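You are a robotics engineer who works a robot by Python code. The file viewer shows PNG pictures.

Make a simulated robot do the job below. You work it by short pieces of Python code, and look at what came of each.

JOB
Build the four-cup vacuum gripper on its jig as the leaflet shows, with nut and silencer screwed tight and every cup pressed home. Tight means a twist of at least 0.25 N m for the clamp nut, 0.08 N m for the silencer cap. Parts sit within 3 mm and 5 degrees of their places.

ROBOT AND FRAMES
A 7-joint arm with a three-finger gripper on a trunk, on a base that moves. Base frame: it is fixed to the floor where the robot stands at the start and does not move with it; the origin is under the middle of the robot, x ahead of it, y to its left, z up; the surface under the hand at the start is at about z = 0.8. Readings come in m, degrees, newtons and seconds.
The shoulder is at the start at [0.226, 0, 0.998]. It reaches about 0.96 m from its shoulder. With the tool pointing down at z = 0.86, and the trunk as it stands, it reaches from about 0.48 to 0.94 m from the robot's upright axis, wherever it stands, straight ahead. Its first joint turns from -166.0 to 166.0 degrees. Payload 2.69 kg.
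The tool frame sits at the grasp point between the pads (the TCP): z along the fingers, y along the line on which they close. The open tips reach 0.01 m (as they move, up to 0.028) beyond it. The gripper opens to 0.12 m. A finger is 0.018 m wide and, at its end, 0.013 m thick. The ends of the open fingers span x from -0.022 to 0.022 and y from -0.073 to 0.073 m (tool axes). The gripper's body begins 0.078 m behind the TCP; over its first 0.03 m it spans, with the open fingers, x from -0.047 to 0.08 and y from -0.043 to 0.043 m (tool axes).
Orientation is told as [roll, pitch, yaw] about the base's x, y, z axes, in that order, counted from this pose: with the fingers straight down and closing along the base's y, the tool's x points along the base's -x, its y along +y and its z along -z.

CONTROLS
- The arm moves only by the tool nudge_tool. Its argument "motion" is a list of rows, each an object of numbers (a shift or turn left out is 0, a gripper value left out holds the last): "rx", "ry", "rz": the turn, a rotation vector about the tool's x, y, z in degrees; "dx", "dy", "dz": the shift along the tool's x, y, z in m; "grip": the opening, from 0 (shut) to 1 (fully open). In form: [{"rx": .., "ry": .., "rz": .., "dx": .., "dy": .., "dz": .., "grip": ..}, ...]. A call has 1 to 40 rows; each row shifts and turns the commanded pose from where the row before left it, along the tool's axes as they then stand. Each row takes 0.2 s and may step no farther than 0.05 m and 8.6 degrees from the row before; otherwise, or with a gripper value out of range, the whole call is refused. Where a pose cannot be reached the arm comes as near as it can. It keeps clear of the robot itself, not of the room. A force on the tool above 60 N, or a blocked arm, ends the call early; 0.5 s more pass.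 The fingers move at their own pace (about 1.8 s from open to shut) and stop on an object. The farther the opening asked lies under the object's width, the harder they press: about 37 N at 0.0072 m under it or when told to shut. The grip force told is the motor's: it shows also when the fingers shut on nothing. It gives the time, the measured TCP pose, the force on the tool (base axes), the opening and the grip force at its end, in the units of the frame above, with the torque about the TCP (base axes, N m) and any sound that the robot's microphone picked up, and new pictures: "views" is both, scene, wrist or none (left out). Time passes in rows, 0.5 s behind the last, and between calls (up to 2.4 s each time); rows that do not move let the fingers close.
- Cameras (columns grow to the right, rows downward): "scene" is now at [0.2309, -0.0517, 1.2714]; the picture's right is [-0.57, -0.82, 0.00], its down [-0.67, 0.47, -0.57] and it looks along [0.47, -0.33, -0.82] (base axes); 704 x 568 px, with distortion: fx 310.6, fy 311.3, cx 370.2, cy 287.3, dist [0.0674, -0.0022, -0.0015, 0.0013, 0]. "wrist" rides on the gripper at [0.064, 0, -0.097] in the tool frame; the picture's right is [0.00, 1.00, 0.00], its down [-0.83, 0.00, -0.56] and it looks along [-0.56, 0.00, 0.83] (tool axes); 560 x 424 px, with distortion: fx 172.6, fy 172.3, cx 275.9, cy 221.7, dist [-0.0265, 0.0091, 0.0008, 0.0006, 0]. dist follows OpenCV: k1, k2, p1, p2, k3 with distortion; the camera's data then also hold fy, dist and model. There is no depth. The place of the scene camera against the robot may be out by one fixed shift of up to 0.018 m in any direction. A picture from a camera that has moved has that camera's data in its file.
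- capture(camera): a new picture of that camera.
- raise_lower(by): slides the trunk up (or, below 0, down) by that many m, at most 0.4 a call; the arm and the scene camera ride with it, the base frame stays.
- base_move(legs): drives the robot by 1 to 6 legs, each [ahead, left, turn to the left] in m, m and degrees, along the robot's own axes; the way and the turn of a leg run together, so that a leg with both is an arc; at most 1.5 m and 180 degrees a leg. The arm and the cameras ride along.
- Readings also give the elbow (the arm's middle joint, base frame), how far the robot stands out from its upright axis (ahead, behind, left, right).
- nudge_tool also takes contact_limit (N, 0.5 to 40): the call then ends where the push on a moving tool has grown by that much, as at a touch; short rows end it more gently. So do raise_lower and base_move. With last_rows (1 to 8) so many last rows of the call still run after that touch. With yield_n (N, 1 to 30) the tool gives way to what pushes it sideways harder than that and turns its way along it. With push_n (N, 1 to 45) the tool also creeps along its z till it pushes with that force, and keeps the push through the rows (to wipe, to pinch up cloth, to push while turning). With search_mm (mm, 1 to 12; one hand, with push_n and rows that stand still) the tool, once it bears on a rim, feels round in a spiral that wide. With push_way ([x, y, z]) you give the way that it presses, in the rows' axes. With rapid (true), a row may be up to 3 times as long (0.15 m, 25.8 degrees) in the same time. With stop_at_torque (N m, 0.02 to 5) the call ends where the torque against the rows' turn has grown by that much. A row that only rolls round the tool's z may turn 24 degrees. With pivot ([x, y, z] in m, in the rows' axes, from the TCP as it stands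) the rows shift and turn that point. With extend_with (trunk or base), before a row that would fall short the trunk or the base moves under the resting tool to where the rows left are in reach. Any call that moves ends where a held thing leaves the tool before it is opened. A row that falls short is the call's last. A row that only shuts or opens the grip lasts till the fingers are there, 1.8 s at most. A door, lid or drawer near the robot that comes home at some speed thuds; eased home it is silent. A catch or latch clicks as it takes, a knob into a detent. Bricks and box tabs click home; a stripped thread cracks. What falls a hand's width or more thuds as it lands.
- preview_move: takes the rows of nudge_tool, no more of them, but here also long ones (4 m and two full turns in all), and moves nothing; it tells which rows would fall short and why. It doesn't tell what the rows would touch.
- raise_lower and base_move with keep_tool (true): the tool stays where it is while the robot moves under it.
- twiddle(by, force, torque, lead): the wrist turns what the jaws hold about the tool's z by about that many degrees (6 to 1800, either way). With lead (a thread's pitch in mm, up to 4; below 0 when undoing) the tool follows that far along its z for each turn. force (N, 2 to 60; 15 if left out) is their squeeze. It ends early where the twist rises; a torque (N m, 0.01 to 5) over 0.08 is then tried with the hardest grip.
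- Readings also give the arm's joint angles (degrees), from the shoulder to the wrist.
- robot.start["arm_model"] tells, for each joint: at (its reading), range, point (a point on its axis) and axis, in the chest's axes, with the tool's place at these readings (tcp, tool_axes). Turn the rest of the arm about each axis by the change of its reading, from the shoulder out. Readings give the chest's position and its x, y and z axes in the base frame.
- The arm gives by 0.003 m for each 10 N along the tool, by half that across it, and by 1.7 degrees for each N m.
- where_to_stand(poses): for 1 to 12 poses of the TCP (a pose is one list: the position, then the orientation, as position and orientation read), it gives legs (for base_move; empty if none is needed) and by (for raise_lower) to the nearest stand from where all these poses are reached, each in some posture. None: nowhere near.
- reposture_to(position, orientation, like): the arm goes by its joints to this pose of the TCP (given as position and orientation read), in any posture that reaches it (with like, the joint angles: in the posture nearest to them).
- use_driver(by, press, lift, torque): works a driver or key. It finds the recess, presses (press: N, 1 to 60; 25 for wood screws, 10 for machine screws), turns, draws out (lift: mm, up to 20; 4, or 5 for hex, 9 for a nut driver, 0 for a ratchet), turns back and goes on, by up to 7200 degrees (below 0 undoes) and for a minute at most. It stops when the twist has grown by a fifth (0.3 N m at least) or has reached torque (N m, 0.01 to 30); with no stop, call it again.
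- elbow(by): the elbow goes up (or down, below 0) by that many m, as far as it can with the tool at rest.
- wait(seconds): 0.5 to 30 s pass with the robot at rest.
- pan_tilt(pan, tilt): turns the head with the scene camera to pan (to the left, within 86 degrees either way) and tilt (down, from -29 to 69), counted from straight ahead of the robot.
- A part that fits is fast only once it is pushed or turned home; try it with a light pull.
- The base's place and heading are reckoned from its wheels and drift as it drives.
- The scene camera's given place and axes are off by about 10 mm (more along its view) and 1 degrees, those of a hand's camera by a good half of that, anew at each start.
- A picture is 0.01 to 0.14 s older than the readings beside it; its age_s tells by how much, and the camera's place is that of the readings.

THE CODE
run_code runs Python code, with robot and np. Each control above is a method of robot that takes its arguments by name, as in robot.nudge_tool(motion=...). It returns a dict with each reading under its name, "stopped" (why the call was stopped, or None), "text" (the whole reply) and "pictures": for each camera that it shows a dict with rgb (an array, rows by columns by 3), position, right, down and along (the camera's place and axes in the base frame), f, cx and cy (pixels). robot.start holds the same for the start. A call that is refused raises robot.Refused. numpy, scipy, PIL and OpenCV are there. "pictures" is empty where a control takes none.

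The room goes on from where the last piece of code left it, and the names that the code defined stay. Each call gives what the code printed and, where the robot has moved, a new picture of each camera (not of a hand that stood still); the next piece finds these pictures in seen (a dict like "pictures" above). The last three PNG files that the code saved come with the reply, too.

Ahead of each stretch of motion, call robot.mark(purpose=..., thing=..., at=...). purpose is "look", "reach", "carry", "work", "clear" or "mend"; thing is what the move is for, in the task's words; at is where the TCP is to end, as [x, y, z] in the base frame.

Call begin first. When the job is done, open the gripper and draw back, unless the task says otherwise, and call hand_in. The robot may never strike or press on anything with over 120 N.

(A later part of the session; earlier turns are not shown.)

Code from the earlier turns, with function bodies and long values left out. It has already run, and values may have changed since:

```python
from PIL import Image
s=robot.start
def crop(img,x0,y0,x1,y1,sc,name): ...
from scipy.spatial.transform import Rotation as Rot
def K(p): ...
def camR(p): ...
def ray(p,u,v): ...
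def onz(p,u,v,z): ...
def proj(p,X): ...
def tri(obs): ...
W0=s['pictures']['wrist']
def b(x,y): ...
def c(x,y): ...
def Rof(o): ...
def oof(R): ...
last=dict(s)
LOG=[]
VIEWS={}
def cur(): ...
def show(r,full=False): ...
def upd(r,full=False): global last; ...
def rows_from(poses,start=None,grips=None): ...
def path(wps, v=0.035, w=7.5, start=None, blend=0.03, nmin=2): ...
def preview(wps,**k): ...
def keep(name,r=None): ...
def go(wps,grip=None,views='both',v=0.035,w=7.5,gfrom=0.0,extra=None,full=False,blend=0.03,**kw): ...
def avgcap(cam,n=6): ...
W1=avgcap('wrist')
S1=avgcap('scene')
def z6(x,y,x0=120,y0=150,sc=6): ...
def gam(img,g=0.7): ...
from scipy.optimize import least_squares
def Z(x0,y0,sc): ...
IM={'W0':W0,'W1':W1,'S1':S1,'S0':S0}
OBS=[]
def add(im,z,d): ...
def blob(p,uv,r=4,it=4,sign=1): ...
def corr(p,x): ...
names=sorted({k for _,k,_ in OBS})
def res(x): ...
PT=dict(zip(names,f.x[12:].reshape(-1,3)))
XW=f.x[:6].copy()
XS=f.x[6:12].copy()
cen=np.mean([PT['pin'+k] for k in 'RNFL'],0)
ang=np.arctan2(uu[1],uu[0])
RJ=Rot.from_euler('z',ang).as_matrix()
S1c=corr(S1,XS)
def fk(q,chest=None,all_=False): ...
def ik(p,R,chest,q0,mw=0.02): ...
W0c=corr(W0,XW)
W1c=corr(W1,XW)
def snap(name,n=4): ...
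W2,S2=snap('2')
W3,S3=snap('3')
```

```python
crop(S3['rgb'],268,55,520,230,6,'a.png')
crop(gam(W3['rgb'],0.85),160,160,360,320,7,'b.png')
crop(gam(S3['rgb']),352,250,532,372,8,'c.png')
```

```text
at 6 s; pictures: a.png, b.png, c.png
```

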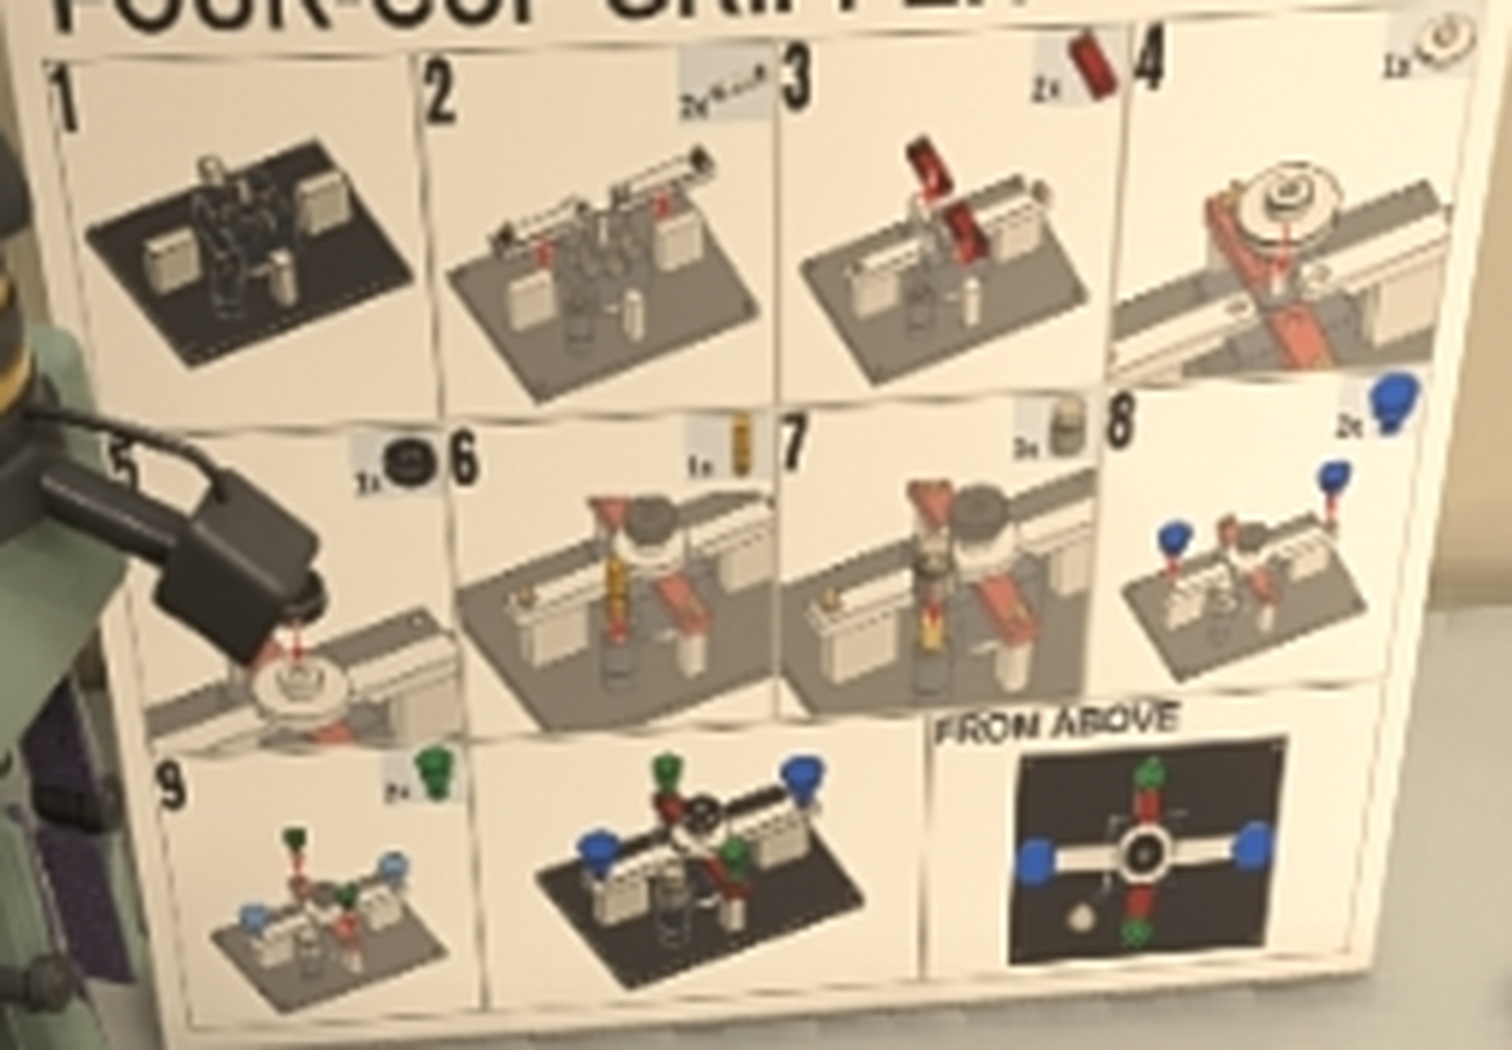

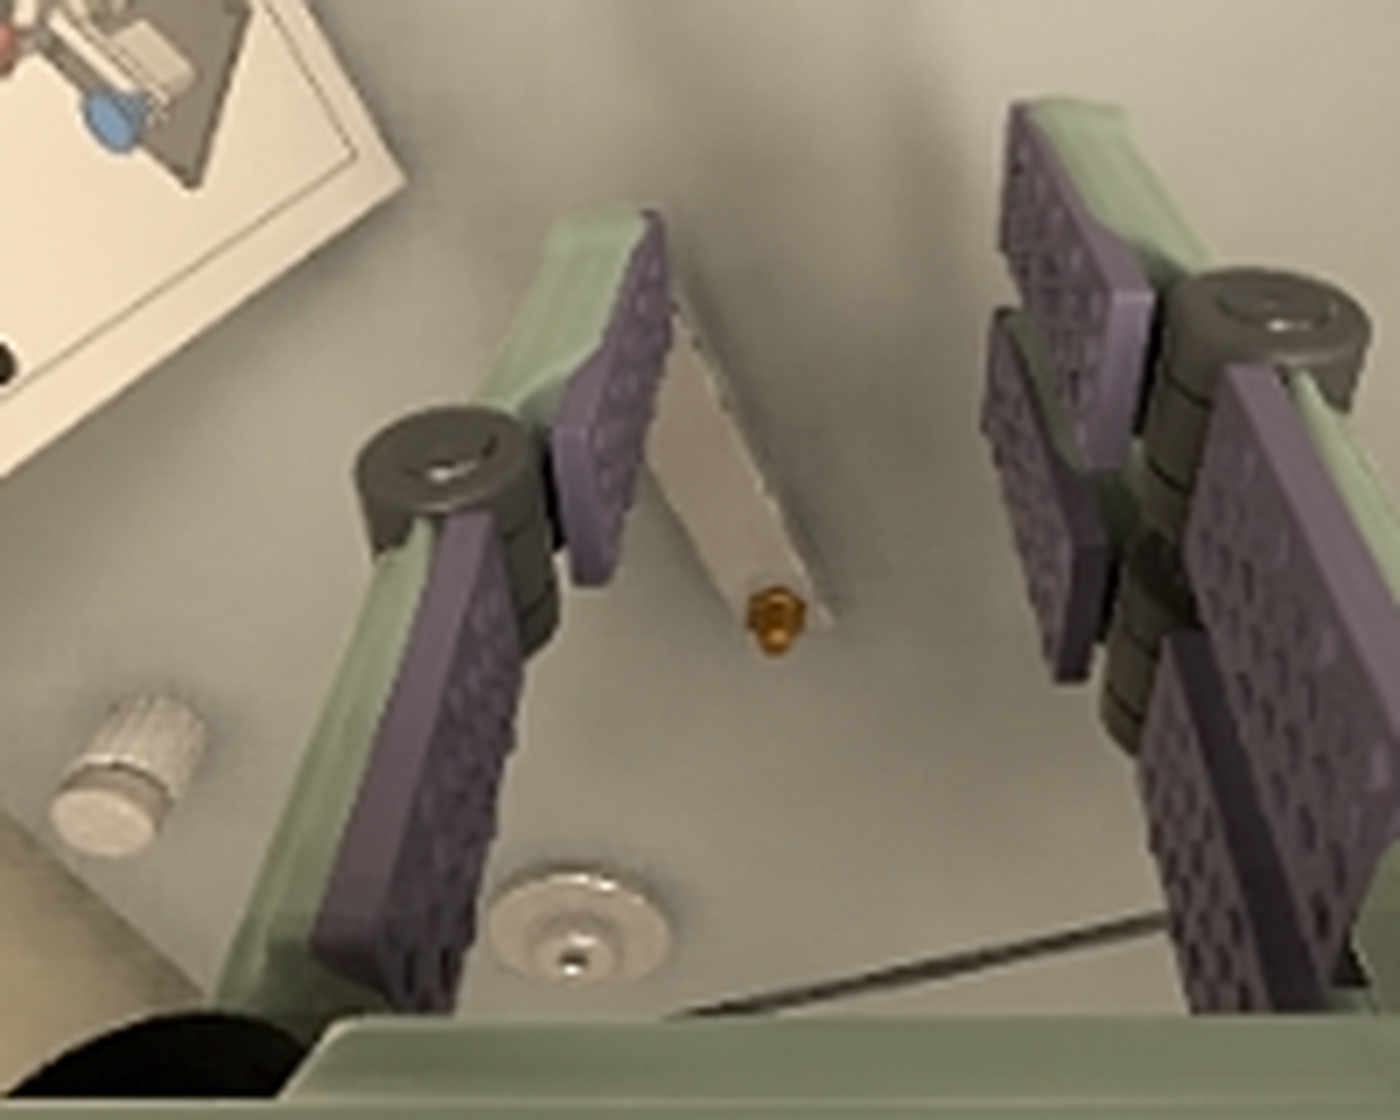

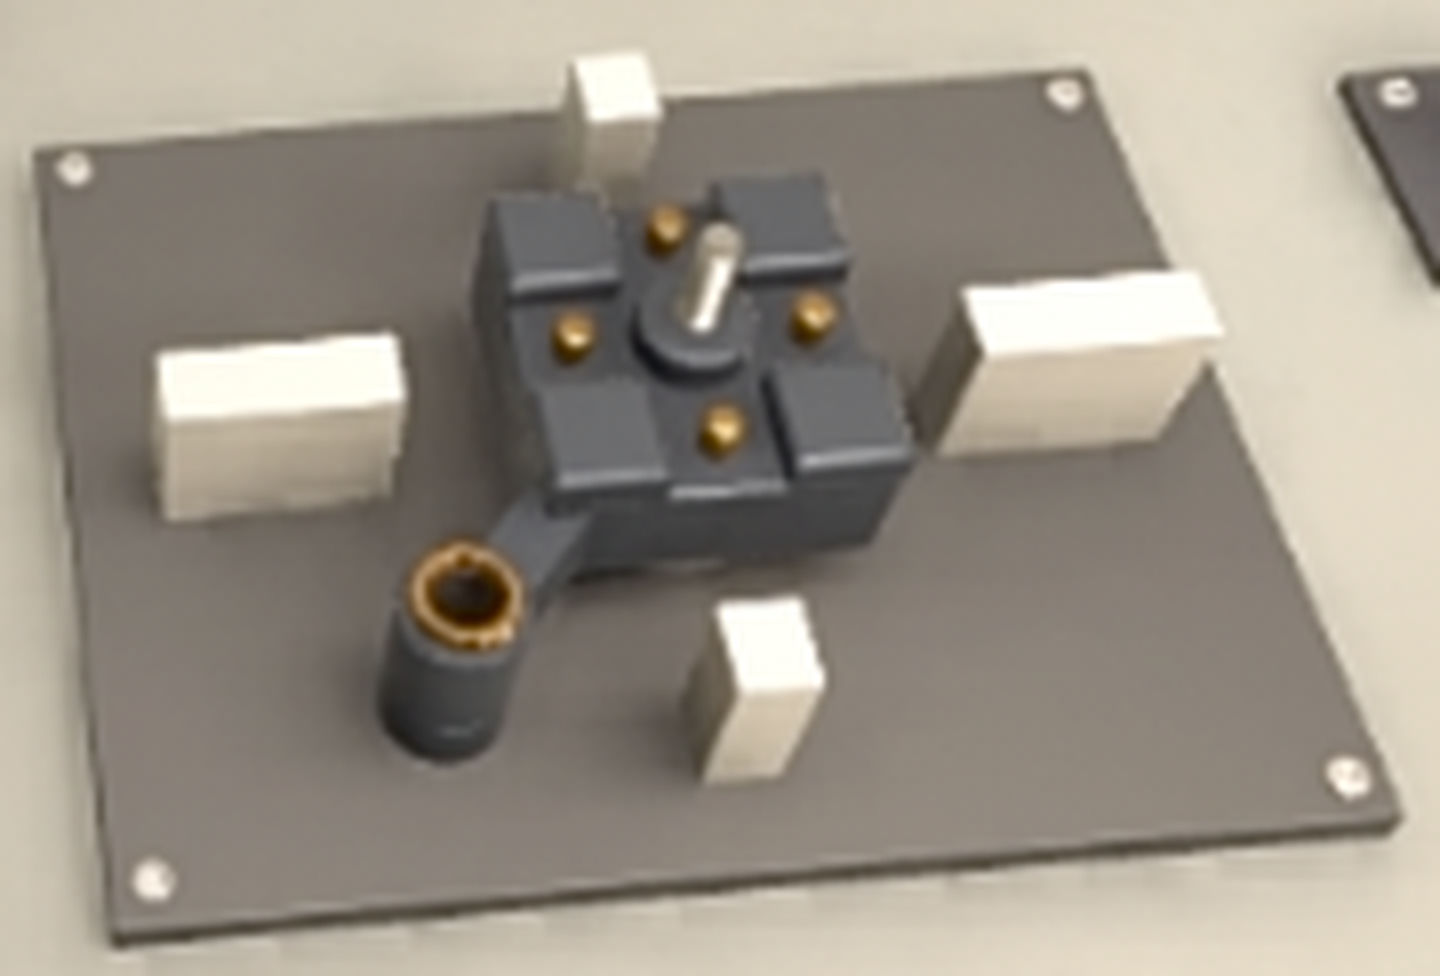

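```python
add('S3',Z(352,250,8),dict(Rfo=(1197,269),Rno=(1226,334),Rfi=(963,289),Rni=(984,352),Nro=(826,685),Nri=(803,597),Nli=(718,603),Nlo=(738,692),Fri=(663,113),Fro=(644,53),Flo=(569,58),Fli=(585,119),Lni=(407,398),Lfi=(396,334),Lfo=(157,354),Lno=(164,419),pinR=(815,316),pinN=(723,428),pinF=(666,226),pinL=(574,335),stud=(722,240),port=(468,594),sNL=(153,879),sFL=(74,168),sFR=(1066,94),sNR=(1349,776),cFL=(1398,93)))
add('W2',Z(110,0,4),dict(Rfi=(276,128),Rni=(303,64),Nri=(603,47),Nli=(651,111),Nlo=(700,35),Fri=(352,465),Fro=(323,511),Flo=(367,550),Fli=(397,506),Lni=(659,453),Lfi=(625,495),Lfo=(731,607),Lno=(767,570),pinR=(400,217),pinN=(534,214),pinF=(427,384),pinL=(549,379),stud=(451,283),port=(773,294),sNL=(945,391),sFL=(607,744),sFR=(38,257),nut=(703,876),leafL=(633,1027)))
add('W3',Z(160,160,7),dict(leafL=(406,182),a1b=(773,640),captop=(103,822),washh=(573,962)))
add('W3',Z(0,0,2.5),dict(sFL=(672,39),nut=(694,296),r1h=(1127,570)))
add('S1',Z(120,150,6),dict(captop=(553,108),washh=(184,288)))
add('S0',Z(60,170,4),dict(r1h=(187,843)))
crop(gam(S3['rgb']),130,160,345,410,5,'a.png')
crop(gam(S3['rgb']),510,205,704,350,7,'b.png')
OLD={'W0','W1','S0','S1'}
def shift(p,b):
    q=dict(p);Rz=Rot.from_euler('z',b[2]).as_matrix();q['position']=Rz@np.array(p['position'])+[b[0],b[1],0]
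    for k in('right','down','along'): q[k]=Rz@np.array(p[k])
    return q
XB=np.zeros(3)
def cam(i,xw=None,xs=None,xb=None):
    p=IM[i]
    if i in OLD: p=shift(p,XB if xb is None else xb)
    return corr(p,(XW if xw is None else xw) if i[0]=='W' else (XS if xs is None else xs))
def BA(verbose=True,sig=0.25):
    global XW,XS,XB,PT,names,cen,RJ,ang,fBA
    cnt={}
    for _,k,_ in OBS: cnt[k]=cnt.get(k,0)+1
    names=sorted(k for k in cnt if cnt[k]>1)
    X0=np.array([tri([(cam(i),*uv) for i,k,uv in OBS if k==n])[0] for n in names])
    by={i:[(names.index(k),uv) for j,k,uv in OBS if j==i and k in names] for i in IM}; by={i:(np.array([a for a,_ in o]),np.array([b for _,b in o])) for i,o in by.items() if o}
    def res(x):
        X=x[15:].reshape(-1,3)
        out=[((proj(cam(i,x[:6],x[6:12],x[12:15]),X[a])-b)/sig).ravel() for i,(a,b) in by.items()]
        return np.concatenate(out+[x[:3]/.004,x[3:6]/.008,x[6:9]/.012,x[9:12]/.015,x[12:15]/.005])
    f=least_squares(res,np.r_[XW,XS,XB,X0.ravel()],loss='soft_l1',x_scale=1e-3); fBA=f
    XW,XS,XB=f.x[:6],f.x[6:12],f.x[12:15]; PT=dict(zip(names,f.x[15:].reshape(-1,3)))
    sd=np.sqrt(np.diag(np.linalg.inv(f.jac.T@f.jac)))
    print('XW',XW[:3]*1e3,np.degrees(XW[3:]),'sd',sd[:3]*1e3,np.degrees(sd[3:6]),'\nXS',XS[:3]*1e3,np.degrees(XS[3:]),'XB',XB*1e3)
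    for i,(a,b) in by.items():
        e=proj(cam(i),f.x[15:].reshape(-1,3)[a])-b; print(' ',i,len(a),'rms',np.round(np.sqrt((e**2).mean()),2),'mean',np.round(e.mean(0),2),[(names[j],np.round(x,1).tolist()) for j,x in zip(a,e) if np.abs(x).max()>0.8])
    cen=np.mean([PT['pin'+k] for k in 'RNFL'],0); uu=PT['sNR']+PT['sFR']-PT['sNL']-PT['sFL']; ang=np.arctan2(uu[1],uu[0]); RJ=Rot.from_euler('z',ang).as_matrix();print(cen,np.degrees(ang))
    if verbose:
        for n in names: print(n,PT[n],np.round(RJ.T@(PT[n]-np.r_[cen[:2],0.8])*1e3,1))
BA()
```

```text
XW [-2.2728 -0.849  -2.5765] [-0.0858 -0.4382  0.2697] sd [1.9163 2.7853 4.0159] [0.1376 0.1615 0.2618] 
XS [ 9.2128 14.0026 14.1298] [ 0.5776  0.5607 -0.1025] XB [ 0.2323  0.5195 -1.1477]
  W0 35 rms 0.22 mean [-0.03  0.  ] []
  W1 34 rms 0.31 mean [-0.02  0.06] [('Rno', [-1.1, -0.0]), ('Rni', [-0.2, 1.5]), ('leafL', [0.1, 1.0])]
  S1 42 rms 0.16 mean [-0.03 -0.01] []
  S0 1 rms 0.03 mean [-0.03 -0.02] []
  W2 24 rms 0.15 mean [-0.   -0.01] []
  W3 7 rms 0.13 mean [-0.01  0.01] []
  S3 27 rms 0.16 mean [0.03 0.03] []
[ 0.4509 -0.2707  0.8475] -119.01310054044777
Fli [ 0.5064 -0.2918  0.8407] [-8.4 58.7 40.7]
Flo [ 0.5215 -0.3006  0.8407] [-8.1 76.3 40.7]
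Fri [ 0.4981 -0.3054  0.8416] [ 7.4 58.1 41.6]
Fro [ 0.5132 -0.3143  0.8412] [ 7.9 75.7 41.2]
Lfi [ 0.4859 -0.2234  0.8416] [-58.3   7.6  41.6]
Lfo [ 0.5094 -0.1817  0.8408] [-106.2    8.    40.8]
Lni [ 0.4722 -0.2156  0.8416] [-58.5  -8.1  41.6]
Lno [ 0.4954 -0.1739  0.8413] [-106.2   -8.    41.3]
Nli [ 0.4038 -0.235   0.842 ] [ -8.3 -58.5  42. ]
Nlo [ 0.3885 -0.2267  0.8403] [ -8.2 -75.9  40.3]
Nri [ 0.3963 -0.2487  0.8413] [  7.3 -58.4  41.3]
Nro [ 0.3808 -0.2405  0.8404] [  7.6 -76.   40.4]
Rfi [ 0.4293 -0.3246  0.8417] [57.6  7.3 41.7]
Rfo [ 0.4062 -0.3676  0.8399] [106.4   7.9  39.9]
Rni [ 0.4162 -0.3176  0.8404] [57.8 -7.6 40.4]
Rno [ 0.3931 -0.3612  0.8385] [107.1  -6.6  38.5]
a1b [ 0.7827 -0.0377  0.8149] [-364.7  177.2   14.9]
a1h [ 0.7448 -0.1088  0.8037] [-284.1  178.4    3.7]
a2b [ 0.6855 -0.0332  0.8154] [-321.5   89.9   15.4]
a2h [0.7262 0.036  0.8034] [-401.7   92.1    3.4]
cFL [ 0.428 -0.48   0.799] [194.2  81.5  -1. ]
cNL [ 0.3911 -0.46    0.7982] [194.6  39.5  -1.8]
cNR [ 0.2783 -0.667   0.7959] [430.2  41.3  -4.1]
captop [ 0.9345 -0.1304  0.826 ] [-357.2  354.9   26. ]
leafL [ 0.7492 -0.162   0.7987] [-239.7  208.1   -1.3]
nut [ 0.6349 -0.1541  0.8078] [-191.2  104.4    7.8]
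pinF [ 0.4722 -0.2825  0.8478] [ 0.  24.3 47.8]
pinL [ 0.4627 -0.2497  0.847 ] [-24.1   0.2  47. ]
pinN [ 0.4298 -0.2588  0.8472] [ -0.1 -24.2  47.2]
pinR [ 0.4389 -0.2917  0.8479] [24.2 -0.3 47.9]
port [ 0.4296 -0.1953  0.8469] [-55.5 -55.1  46.9]
r1h [0.5623 0.1521 0.8028] [-423.7 -107.6    2.8]
r2h [ 0.4947 -0.5731  0.8061] [243.3 185.    6.1]
sFL [ 0.5831 -0.2111  0.8027] [-116.2   86.7    2.7]
sFR [ 0.4701 -0.4143  0.8031] [116.3  86.4   3.1]
sNL [ 0.4321 -0.1273  0.8022] [-116.2  -86.     2.2]
sNR [ 0.3196 -0.3307  0.8014] [116.2 -85.7   1.4]
stud [ 0.4508 -0.2706  0.8754] [-0.  -0.2 75.4]
washh [0.9271 0.0058 0.8091] [-472.8  282.4    9.1]
yFL [ 0.238  -0.5479  0.7958] [345.7 -51.8  -4.2]
yNL [ 0.2078 -0.5299  0.7966] [344.6 -86.9  -3.4]
yNR [ 0.1912 -0.5609  0.7958] [379.8 -86.3  -4.2]
ytop [ 0.2144 -0.5564  0.8372] [364.6 -68.3  37.2]
at 6 s; pictures: a.png, b.png
```

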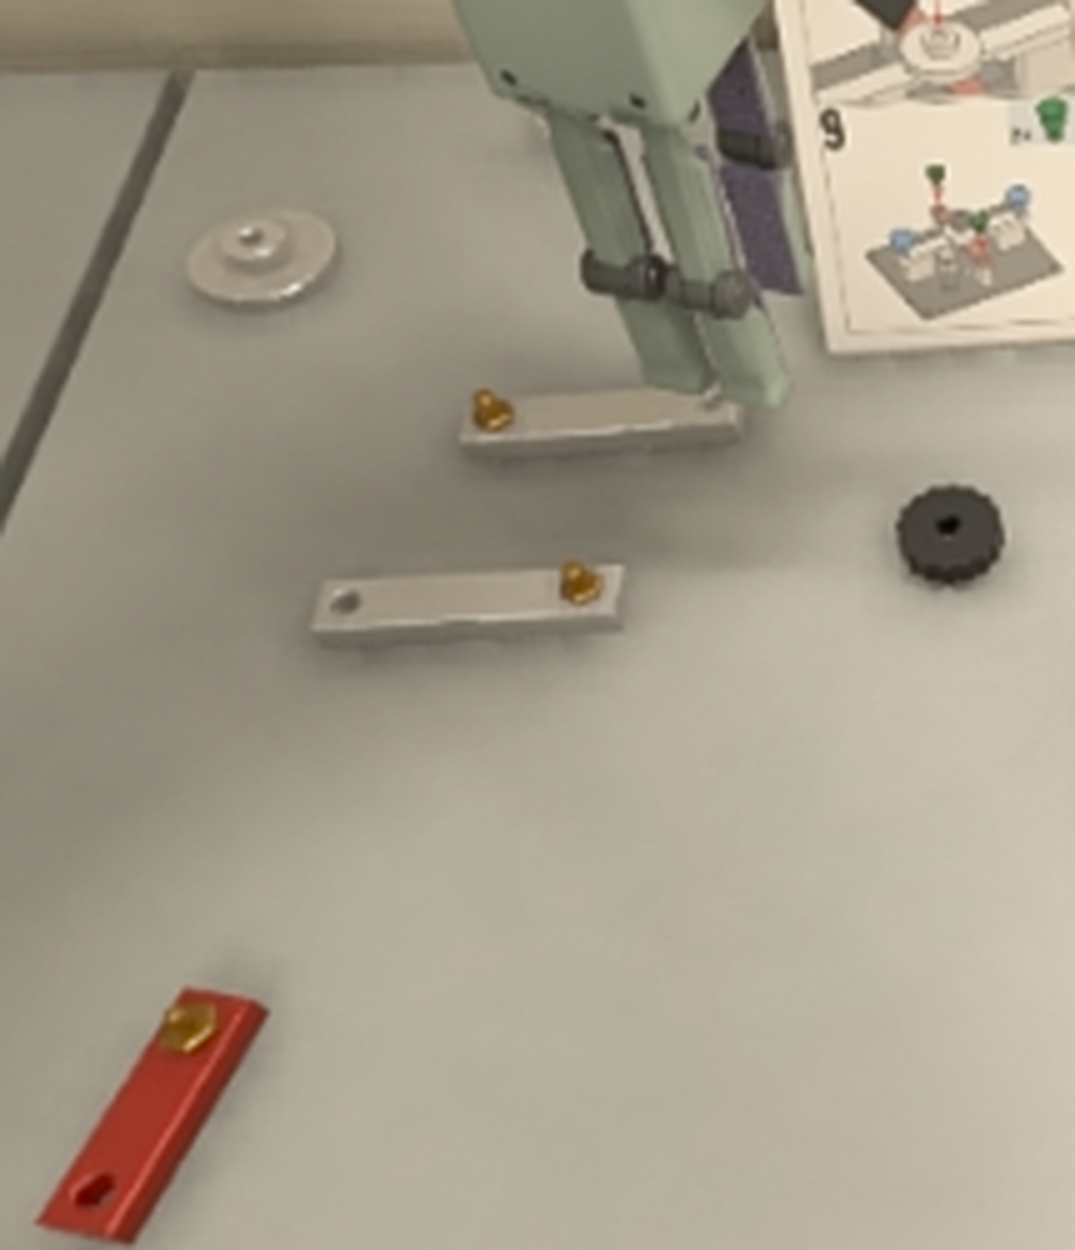

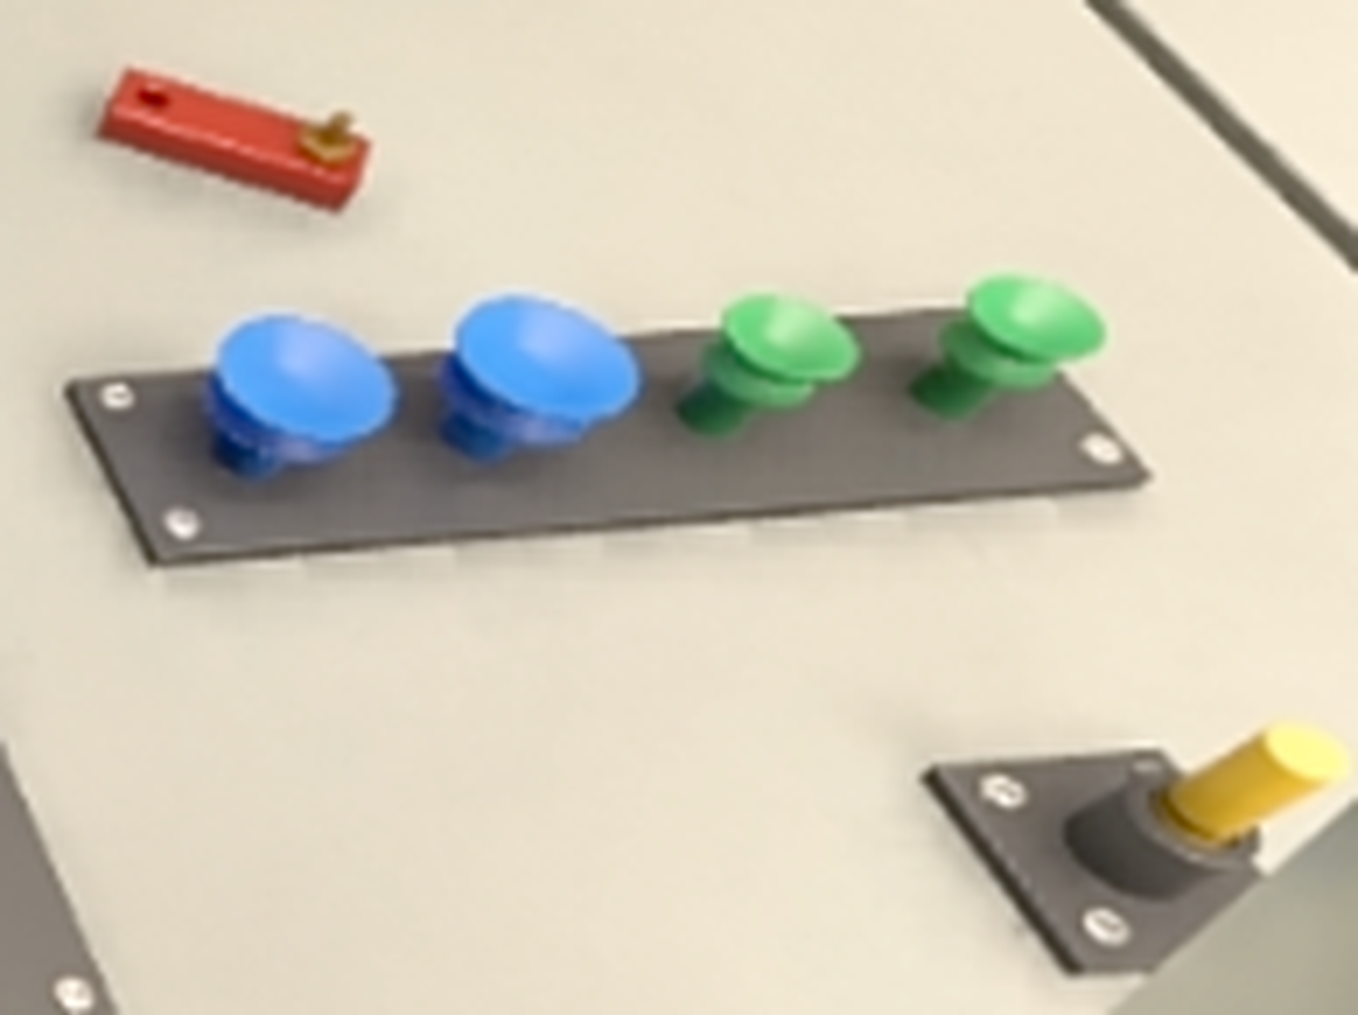

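```python
add('S3',Z(130,160,5),dict(washh=(251,237),a1b=(483,398),a2b=(573,570),a2h=(345,602),nut=(948,525),r1h=(93,1190),leafL=(829,353)))
add('S3',Z(510,205,7),dict(r2h=(153,96),cNL=(181,522),cNR=(1102,448),yFL=(1003,792),yNL=(1105,925),ytop=(1308,754)))
OBS=[o for o in OBS if not(o[0]=='W1' and o[1] in('Rno','Rni'))]
GS=[]
def addG(p,o,w): R=Rof(o); GS.append((R.T@(w['position']-np.array(p)),R.T@camR(w)))
for n,V in VIEWS.items(): addG(V['p'],V['o'],V['pics']['wrist'])
def Gmean(): return np.mean([g[0] for g in GS],0),Rot.from_matrix([g[1] for g in GS]).mean().as_matrix()
Gp,GR=Gmean(); print([np.round(g[0]*1e3,1) for g in GS],Gp,Rot.from_matrix(GR).as_euler('zyx',degrees=True))
def toolcam(i=None,xw=None):
    p=dict(IM[i] if i else W1);p['position']=Gp;p['right'],p['down'],p['along']=GR.T; return corr(p,XW if xw is None else xw)
def ony(p,u,v,y):
    o,d=ray(p,u,v); return o+d*(y-o[1])/d[1]
BA(False)
z=Z(160,160,7);h=0.0391/2;T=toolcam();print(T['position'])
for k,xy,y in [('th tip f',(662,212),-h),('th tip r',(675,300),-h),('th top f',(583,428),-h),('th top r',(610,580),-h),('f1 tip f',(1010,103),h),('f1 tip r',(1002,245),h),('f1 top f',(1115,293),h),('f1 top r',(1093,465),h),('f2 tip f',(993,315),h),('f2 tip r',(981,428),h),('f2 top f',(1073,538),h),('f2 top r',(1057,682),h)]:
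    print(k,np.round(ony(T,*z(*xy),y)*1e3,1))
crop(gam(W2['rgb']),140,190,220,280,10,'a.png');crop(gam(W2['rgb']),345,175,435,285,10,'b.png')
```

```text
[array([ 63.3,  -0.4, -97.2]), array([ 63.3,  -2. , -96.4]), array([ 62.9,  -0.5, -96.5]), array([ 62.9,  -1.6, -97.2])] [ 0.0631 -0.0011 -0.0968] [ 89.7184 -33.8579  -0.2234]
XW [-3.6066 -0.8031 -2.4782] [-0.0395 -0.3772  0.4128] sd [1.6764 2.7342 3.9486] [0.131  0.1548 0.2567] 
XS [ 9.7349 12.4581 13.9858] [ 0.4435  0.5645 -0.006 ] XB [-0.0495  0.3962 -0.7201]
  W0 35 rms 0.23 mean [-0.04 -0.  ] []
  W1 32 rms 0.22 mean [-0.01  0.03] [('leafL', [0.1, 0.9])]
  S1 42 rms 0.17 mean [-0.02 -0.  ] []
  S0 1 rms 0.16 mean [-0.1 -0.2] []
  W2 24 rms 0.15 mean [-0.   -0.02] []
  W3 7 rms 0.12 mean [-0.    0.01] []
  S3 40 rms 0.15 mean [0.01 0.02] []
[ 0.4509 -0.2715  0.8471] -119.10747398676936
[ 0.0651 -0.0048 -0.0984]
th tip f [ 19.  -19.6   8.4]
th tip r [  7.3 -19.6  12.8]
th top f [ 23.4 -19.6 -35.3]
th top r [  9.2 -19.6 -33.4]
f1 tip f [15.1 19.6 51.3]
f1 tip r [-3.  19.6 48. ]
f1 top f [19.6 19.6 -9.9]
f1 top r [  3.1  19.6 -11. ]
f2 tip f [-14.8  19.6  50.4]
f2 tip r [-35.   19.6  52.5]
f2 top f [-7.7 19.6 -7.9]
f2 top r [-25.   19.5  -9.8]
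at 6 s; pictures: a.png, b.png
```

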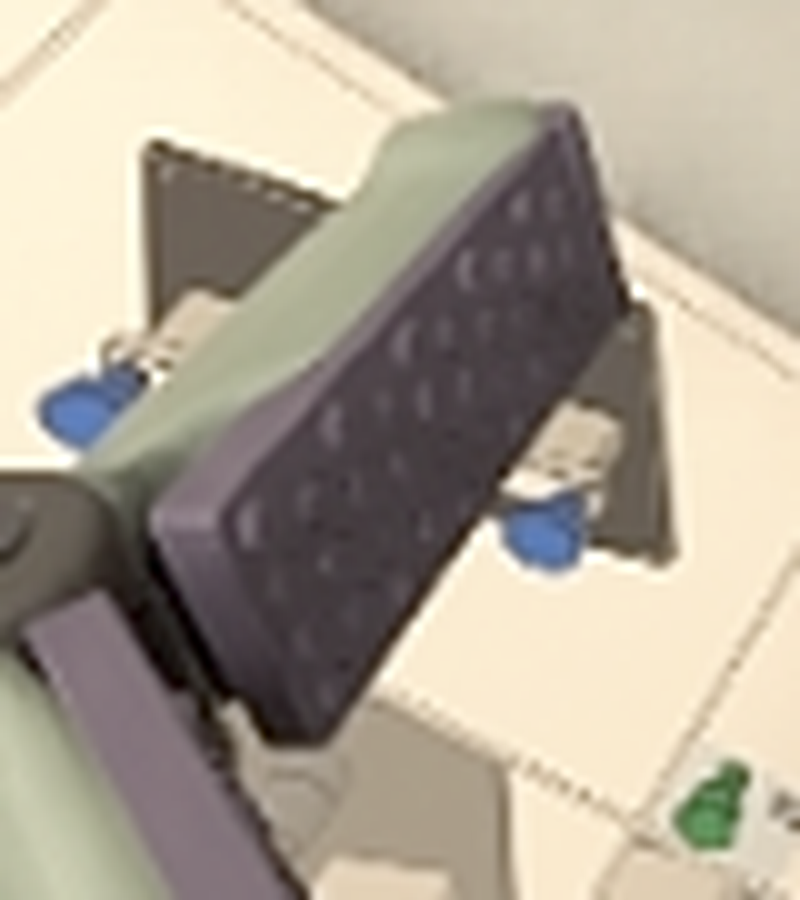

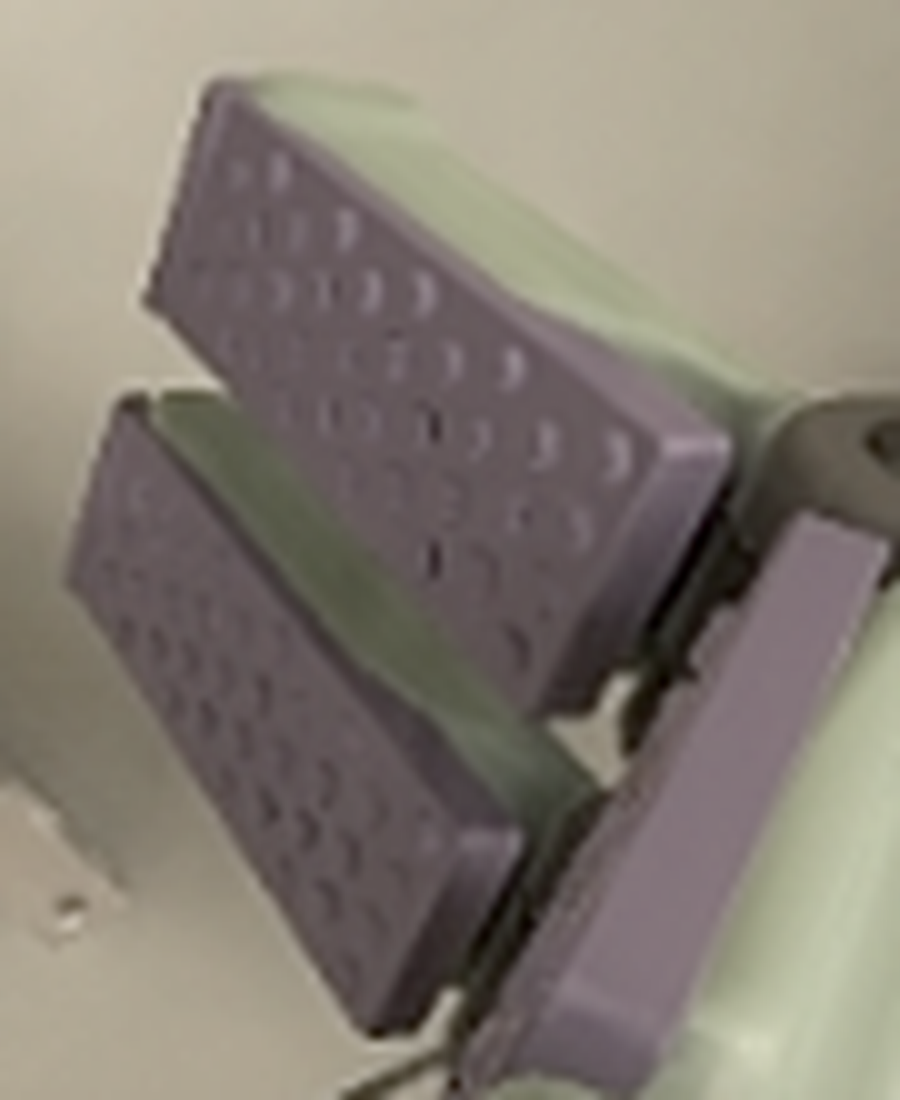

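```python
FO=[]
def addF(op,z,d):
    for k,xy in d.items(): FO.append((op,k,np.array(z(*xy))))
addF(0.1199,Z(140,190,10),{'t tip f':(578,105),'t tip r':(632,305),'t top f':(222,535),'t top r':(328,745)})
addF(0.1199,Z(345,175,10),{'1 tip f':(207,82),'1 tip r':(143,302),'1 top f':(665,442),'2 tip f':(117,400),'2 tip r':(63,582),'2 top f':(458,835),'2 top r':(368,1038)})
addF(0.0391,Z(160,160,7),{'t tip f':(662,212),'t top f':(583,428),'t top r':(610,580),'1 tip f':(1010,103),'1 tip r':(1002,245),'1 top f':(1115,293),'1 top r':(1093,465),'2 tip f':(993,315),'2 tip r':(981,428),'2 top f':(1073,538),'2 top r':(1057,682)})
XF=np.array([0.010,0.027,0.045,0.008,0.009,0.013,0.0])
def fpts(xf):
    out=[]
    for op,k,uv in FO:
        f_,e,sd_=k.split(); zt=xf[0] if op>0.1 else xf[1]
        out.append([{'t':0,'1':xf[5],'2':-xf[5]}[f_]+(1 if sd_=='f' else -1)*(xf[3] if e=='tip' else xf[4]),(op/2+xf[6])*(-1 if f_=='t' else 1),zt-(0 if e=='tip' else xf[2])])
    return np.array(out)
EXTRA=[]
def BA(verbose=True,sig=0.25):
    global XW,XS,XB,XF,PT,names,cen,RJ,ang,fBA,Gp,GR
    Gp,GR=Gmean()
    cnt={}
    for _,k,_ in OBS: cnt[k]=cnt.get(k,0)+1
    names=sorted(k for k in cnt if cnt[k]>1)
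    X0=np.array([tri([(cam(i),*uv) for i,k,uv in OBS if k==n])[0] for n in names])
    by={i:[(names.index(k),uv) for j,k,uv in OBS if j==i and k in names] for i in IM}; by={i:(np.array([a for a,_ in o]),np.array([b for _,b in o])) for i,o in by.items() if o}
    fuv=np.array([o[2] for o in FO]); ix={n:i for i,n in enumerate(names)}
    lev=[['sFL','sFR','sNL','sNR'],['pinR','pinN','pinF','pinL'],['a1h','a2h','r1h','r2h'],['cFL','cNL','cNR','yFL','yNL','yNR']]
    def res(x):
        X=x[22:].reshape(-1,3)
        out=[((proj(cam(i,x[:6],x[6:12],x[12:15]),X[a])-b)/sig).ravel() for i,(a,b) in by.items()]
        out.append(((proj(toolcam(xw=x[:6]),fpts(x[15:22]))-fuv)/0.5).ravel())
        for g in lev:
            zz=X[[ix[k] for k in g if k in ix],2]; out.append((zz-zz.mean())/0.0004)
        return np.concatenate(out+[x[:3]/.004,x[3:6]/.008,x[6:9]/.012,x[9:12]/.015,x[12:15]/.005,[(x[15]-0.0095)/.001,x[21]/.0005,(x[20]+x[19]-0.022)/.0007]])
    f=least_squares(res,np.r_[XW,XS,XB,XF,X0.ravel()],loss='soft_l1',x_scale=1e-3); fBA=f
    XW,XS,XB,XF=f.x[:6],f.x[6:12],f.x[12:15],f.x[15:22]; XX=f.x[22:].reshape(-1,3); PT=dict(zip(names,XX))
    sd=np.sqrt(np.diag(np.linalg.inv(f.jac.T@f.jac)))
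    print('XW',XW[:3]*1e3,np.degrees(XW[3:]),'sd',sd[:3]*1e3,np.degrees(sd[3:6]),'\nXS',XS[:3]*1e3,np.degrees(XS[3:]),'XB',XB*1e3,'\nXF',XF*1e3,'frms',np.std(proj(toolcam(),fpts(XF))-fuv),'cam in tool',toolcam()['position']*1e3)
    for i,(a,b) in by.items():
        e=proj(cam(i),XX[a])-b; print(' ',i,len(a),'rms',np.round(np.sqrt((e**2).mean()),2),'mean',np.round(e.mean(0),2),[(names[j],np.round(x,1).tolist()) for j,x in zip(a,e) if np.abs(x).max()>0.8])
    cen=np.mean([PT['pin'+k] for k in 'RNFL'],0); uu=PT['sNR']+PT['sFR']-PT['sNL']-PT['sFL']; ang=np.arctan2(uu[1],uu[0]); RJ=Rot.from_euler('z',ang).as_matrix();print(cen,np.degrees(ang))
    if verbose:
        for n in names:
            if verbose is True or n in verbose: print(n,PT[n],np.round(RJ.T@(PT[n]-np.r_[cen[:2],0.8])*1e3,1))
BA(['a1h','a1b','a2h','a2b','r1h','r2h','sFL','nut','stud','washh','captop','Lfi','cFL'])
```

```text
XW [-0.7664  2.42   -8.3547] [ 0.1153 -0.352   0.6012] sd [0.2229 0.6371 1.4708] [0.0688 0.0696 0.1014] 
XS [7.3343 9.6714 8.403 ] [0.3072 0.7417 0.1114] XB [ 0.1528  0.7491 -0.8506] 
XF [ 9.7474 28.4777 47.2583  8.6964  8.5451 13.0741  1.3164] frms 0.9295345386064541 cam in tool [  65.7456   -1.9295 -105.098 ]
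  W0 35 rms 0.23 mean [-0.    0.01] []
  W1 32 rms 0.23 mean [-0.04 -0.  ] [('leafL', [-0.0, 0.9])]
  S1 42 rms 0.17 mean [-0.04 -0.01] []
  S0 1 rms 0.12 mean [-0.11 -0.12] []
  W2 24 rms 0.16 mean [-0.04 -0.03] []
  W3 7 rms 0.18 mean [0.1 0.1] []
  S3 40 rms 0.17 mean [0.03 0.03] []
[ 0.4488 -0.2684  0.8545] -119.26674112460724
Lfi [ 0.4838 -0.2213  0.8487] [-58.2   7.5  48.7]
a1b [ 0.7804 -0.0374  0.8211] [-363.6  176.4   21.1]
a1h [ 0.7412 -0.1082  0.811 ] [-282.7  176.8   11. ]
a2b [ 0.6826 -0.0326  0.8227] [-320.    88.7   22.7]
a2h [0.7236 0.0361 0.811 ] [-400.    90.8   11. ]
cFL [ 0.4251 -0.4774  0.8049] [194.   81.5   4.9]
captop [ 0.9313 -0.1307  0.8315] [-356.   353.6   31.5]
nut [ 0.6323 -0.1528  0.8148] [-190.5  103.6   14.8]
r1h [0.5614 0.1524 0.811 ] [-422.1 -107.5   11. ]
r2h [ 0.4917 -0.5712  0.811 ] [243.3 185.5  11. ]
sFL [ 0.5804 -0.2097  0.81  ] [-115.5   86.1   10. ]
stud [ 0.4488 -0.2683  0.8824] [-0.  -0.  82.4]
washh [0.9249 0.0054 0.8146] [-471.5  281.5   14.6]
at 6 s; pictures: none, as the robot has not moved
```

```python
e=proj(toolcam(),fpts(XF))-np.array([o[2] for o in FO])
for o,x in zip(FO,e): print(o[0],o[1],np.round(x,1))
# free fit, fingers alone
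fuv=np.array([o[2] for o in FO])
def fp2(xf):
    P=fpts(xf[:7]); tip=np.array(['tip' in o[1] for o in FO]); big=np.array([o[0]>0.1 for o in FO]); sg=np.sign(P[:,1])
    P[:,1]+=sg*(~tip)*np.where(big,xf[7],xf[8]); P[:,1]+=xf[9]*big+xf[10]*(~big); return P
def rs(x): return np.r_[((proj(toolcam(xw=np.r_[x[:3],XW[3:]+x[3:6]]),fp2(x[6:]))-fuv)/0.3).ravel(),x[3:6]/0.002,(x[6]-0.0097)/.0003,x[:3]/.01,x[-2:]/0.0001]
f=least_squares(rs,np.r_[XW[:3],0,0,0,XF,0,0,0,0],x_scale=1e-3);print(f.x*1e3,np.std(f.fun[:44])*.3,toolcam(xw=np.r_[f.x[:3],XW[3:]])['position'])
```

```text
0.1199 t tip f [-0.9  0.4]
0.1199 t tip r [-0.7 -0.1]
0.1199 t top f [-0. -1.]
0.1199 t top r [0.6 0.9]
0.1199 1 tip f [ 1.3 -0.5]
0.1199 1 tip r [ 1.3 -0.5]
0.1199 1 top f [-0.7  0.3]
0.1199 2 tip f [ 1.  -0.4]
0.1199 2 tip r [ 1.2 -0.9]
0.1199 2 top f [0.1 0.4]
0.1199 2 top r [-1.1 -0. ]
0.0391 t tip f [-0.8 -0.1]
0.0391 t top f [2.1 0.7]
0.0391 t top r [1.1 0.6]
0.0391 1 tip f [ 1.2 -0.5]
0.0391 1 tip r [ 0.6 -0.5]
0.0391 1 top f [-1.7 -0.1]
0.0391 1 top r [-2.   0.3]
0.0391 2 tip f [ 1.1 -1.2]
0.0391 2 tip r [ 1.4 -0.7]
0.0391 2 top f [-0.8  1.4]
0.0391 2 top r [-1.1 -0.1]
[-0.9911  2.1936 -8.4977  0.9395  1.8799 -0.6328  9.7074 28.7164 46.6     8.7609  8.5117 13.1569  0.5513  1.4607  1.8887  0.0418 -0.0417] 0.42873643525840627 [ 0.066  -0.0022 -0.1051]
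at 6 s; pictures: none, as the robot has not moved
```

```python
_fp=fpts
def fpts(xf):
    P=_fp(xf); tip=np.array(['tip' in o[1] for o in FO]); big=np.array([o[0]>0.1 for o in FO])
    P[:,1]+=np.sign(P[:,1])*(~tip)*np.where(big,0.0015,0.0019); return P
BA(['a1h','a1b'])
POSE=None
def toolpose(w):
    R=camR(w)@GR.T; return np.array(w['position'])-R@Gp,R
def refresh():
    global POSE
    w=robot.capture(camera='wrist')['pictures']['wrist']; POSE=toolpose(w); return w
def cur(): return POSE
_upd=upd
def upd(r,full=False):
    global last
    last=r; LOG.append({k:v for k,v in r.items() if k!='pictures'})
    w=refresh(); addG(r['position'],r['orientation'],w)
    if full: print(r['text'])
    else:
        print('t',r['clock'],'F',r['ft_force'],'T',r['ft_torque'],'open',r['opening'],'gf',r['grip_force'],'stop',r['stopped'],'q',r['joint angles'])
        ex={k:v for k,v in r.items() if k not in s and k!='text'}
        if ex: print('   ',ex)
    print('   pose',POSE[0],np.round(oof(POSE[1]),2)); return r
refresh()
c1=(PT['a1h']+PT['a1b'])/2
robot.mark(purpose='reach',thing='first long white arm',at=[float(c1[0]),float(c1[1]),0.832])
r=go([([c1[0],c1[1],0.868],61)],views='none')
W4,S4=snap('4')
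crop(gam(W4['rgb'],0.85),170,60,390,310,5,'a.png')
```

```text
XW [-0.6828  1.9566 -7.6325] [ 0.048  -0.3825  0.5072] sd [0.1789 0.6026 1.0402] [0.0643 0.0598 0.0848] 
XS [ 7.4493 10.4362  9.1702] [0.3765 0.7158 0.0558] XB [ 0.21    0.722  -0.9011] 
XF [ 9.7186 28.2316 46.1597  8.7113  8.4991 13.0978  0.2277] frms 0.4665349285229145 cam in tool [  65.7285   -1.8449 -104.2402]
  W0 35 rms 0.23 mean [-0.  0.] []
  W1 32 rms 0.23 mean [-0.04  0.  ] [('leafL', [0.0, 0.9])]
  S1 42 rms 0.17 mean [-0.03 -0.01] []
  S0 1 rms 0.12 mean [-0.1  -0.13] []
  W2 24 rms 0.16 mean [-0.04 -0.03] []
  W3 7 rms 0.18 mean [0.09 0.1 ] []
  S3 40 rms 0.17 mean [0.02 0.03] []
[ 0.4492 -0.2685  0.8538] -119.20633677928208
a1b [ 0.7805 -0.0373  0.8205] [-363.5  176.4   20.5]
a1h [ 0.7418 -0.108   0.8101] [-282.9  177.1   10.1]
t 7.4 F [-0.3, -0.3, 0.3] T [-0.04, -0.01, 0.02] open 0.0391 gf 0.0 stop None q [-40.0, 99.8, 81.7, 104.1, 78.5, 95.0, 53.5]
    {"joints allow a turn about the tool's z of": [120.0, -230.0]}
   pose [ 0.7608 -0.0723  0.8692] [-0.55  0.43 61.34]
at 7 s; pictures: scene, wrist, a.png
```

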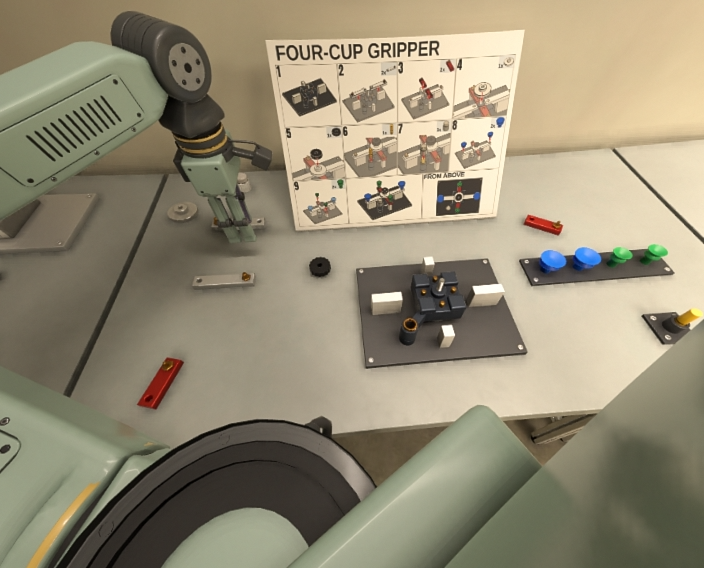

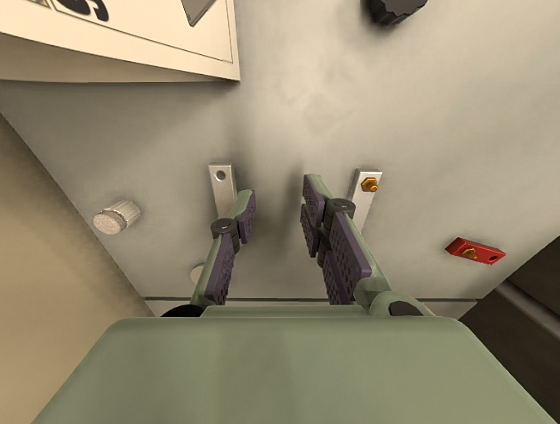

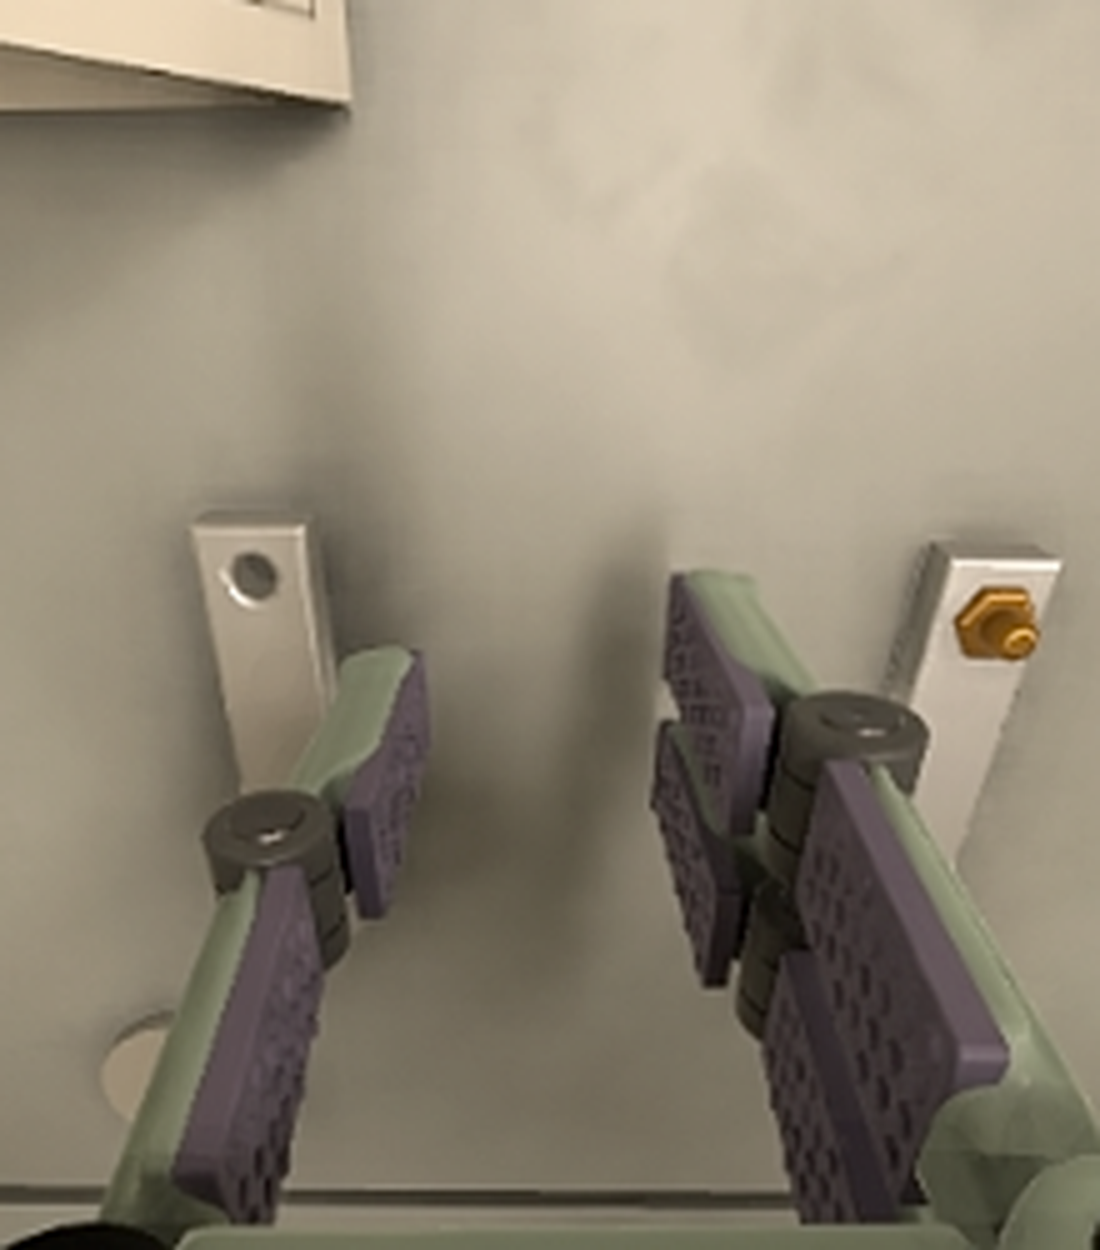

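```python
z=Z(170,60,5); C4=cam('W4')
h1=onz(C4,*z(251,578),0.810); print('hole',h1,RJ.T@(h1-cen))
cs=[onz(C4,*z(*xy),0.810) for xy in [(191,526),(308,524),(238,775),(327,690)]]
for x in cs: print(x,RJ.T@(x-cen))
for k in ['a2b','captop','r1h','leafL','a1h']: print(k,(proj(C4,PT[k])[0]+.5-[170,60])*5,proj(C4,PT[k])[0])
W4b,S4b=avgcap('wrist',2),avgcap('scene',2)
print(np.abs(W4b['rgb'].astype(int)-W4['rgb']).max())
d=np.abs(S4['rgb'].astype(int)-S3['rgb']).max(2).clip(0,80)*3
Image.fromarray(d.astype(np.uint8)).resize((1056,852)).save('a.png')
crop(gam(S4['rgb'],0.85),160,130,340,300,6,'b.png')
crop(gam(W4['rgb'],0.85),80,185,160,250,10,'c.png')
```

```text
hole [ 0.8057 -0.1097  0.81  ] [-0.3126  0.2337 -0.0438]
[ 0.8092 -0.1232  0.81  ] [-0.3026  0.2433 -0.0438]
[ 0.7897 -0.1126  0.81  ] [-0.3022  0.2211 -0.0438]
[ 0.837  -0.0758  0.81  ] [-0.3574  0.2444 -0.0438]
[ 0.807 -0.083  0.81 ] [-0.3365  0.2218 -0.0438]
a2b [1013.9174  642.3573] [372.2835 187.9715]
captop [-319.6552  819.3807] [105.569  223.3761]
r1h [1611.4881  994.849 ] [491.7976 258.4698]
leafL [350.4704 102.1911] [239.5941  79.9382]
a1h [543.4438 413.1988] [278.1888 142.1398]
18
at 7 s; pictures: a.png, b.png, c.png
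```

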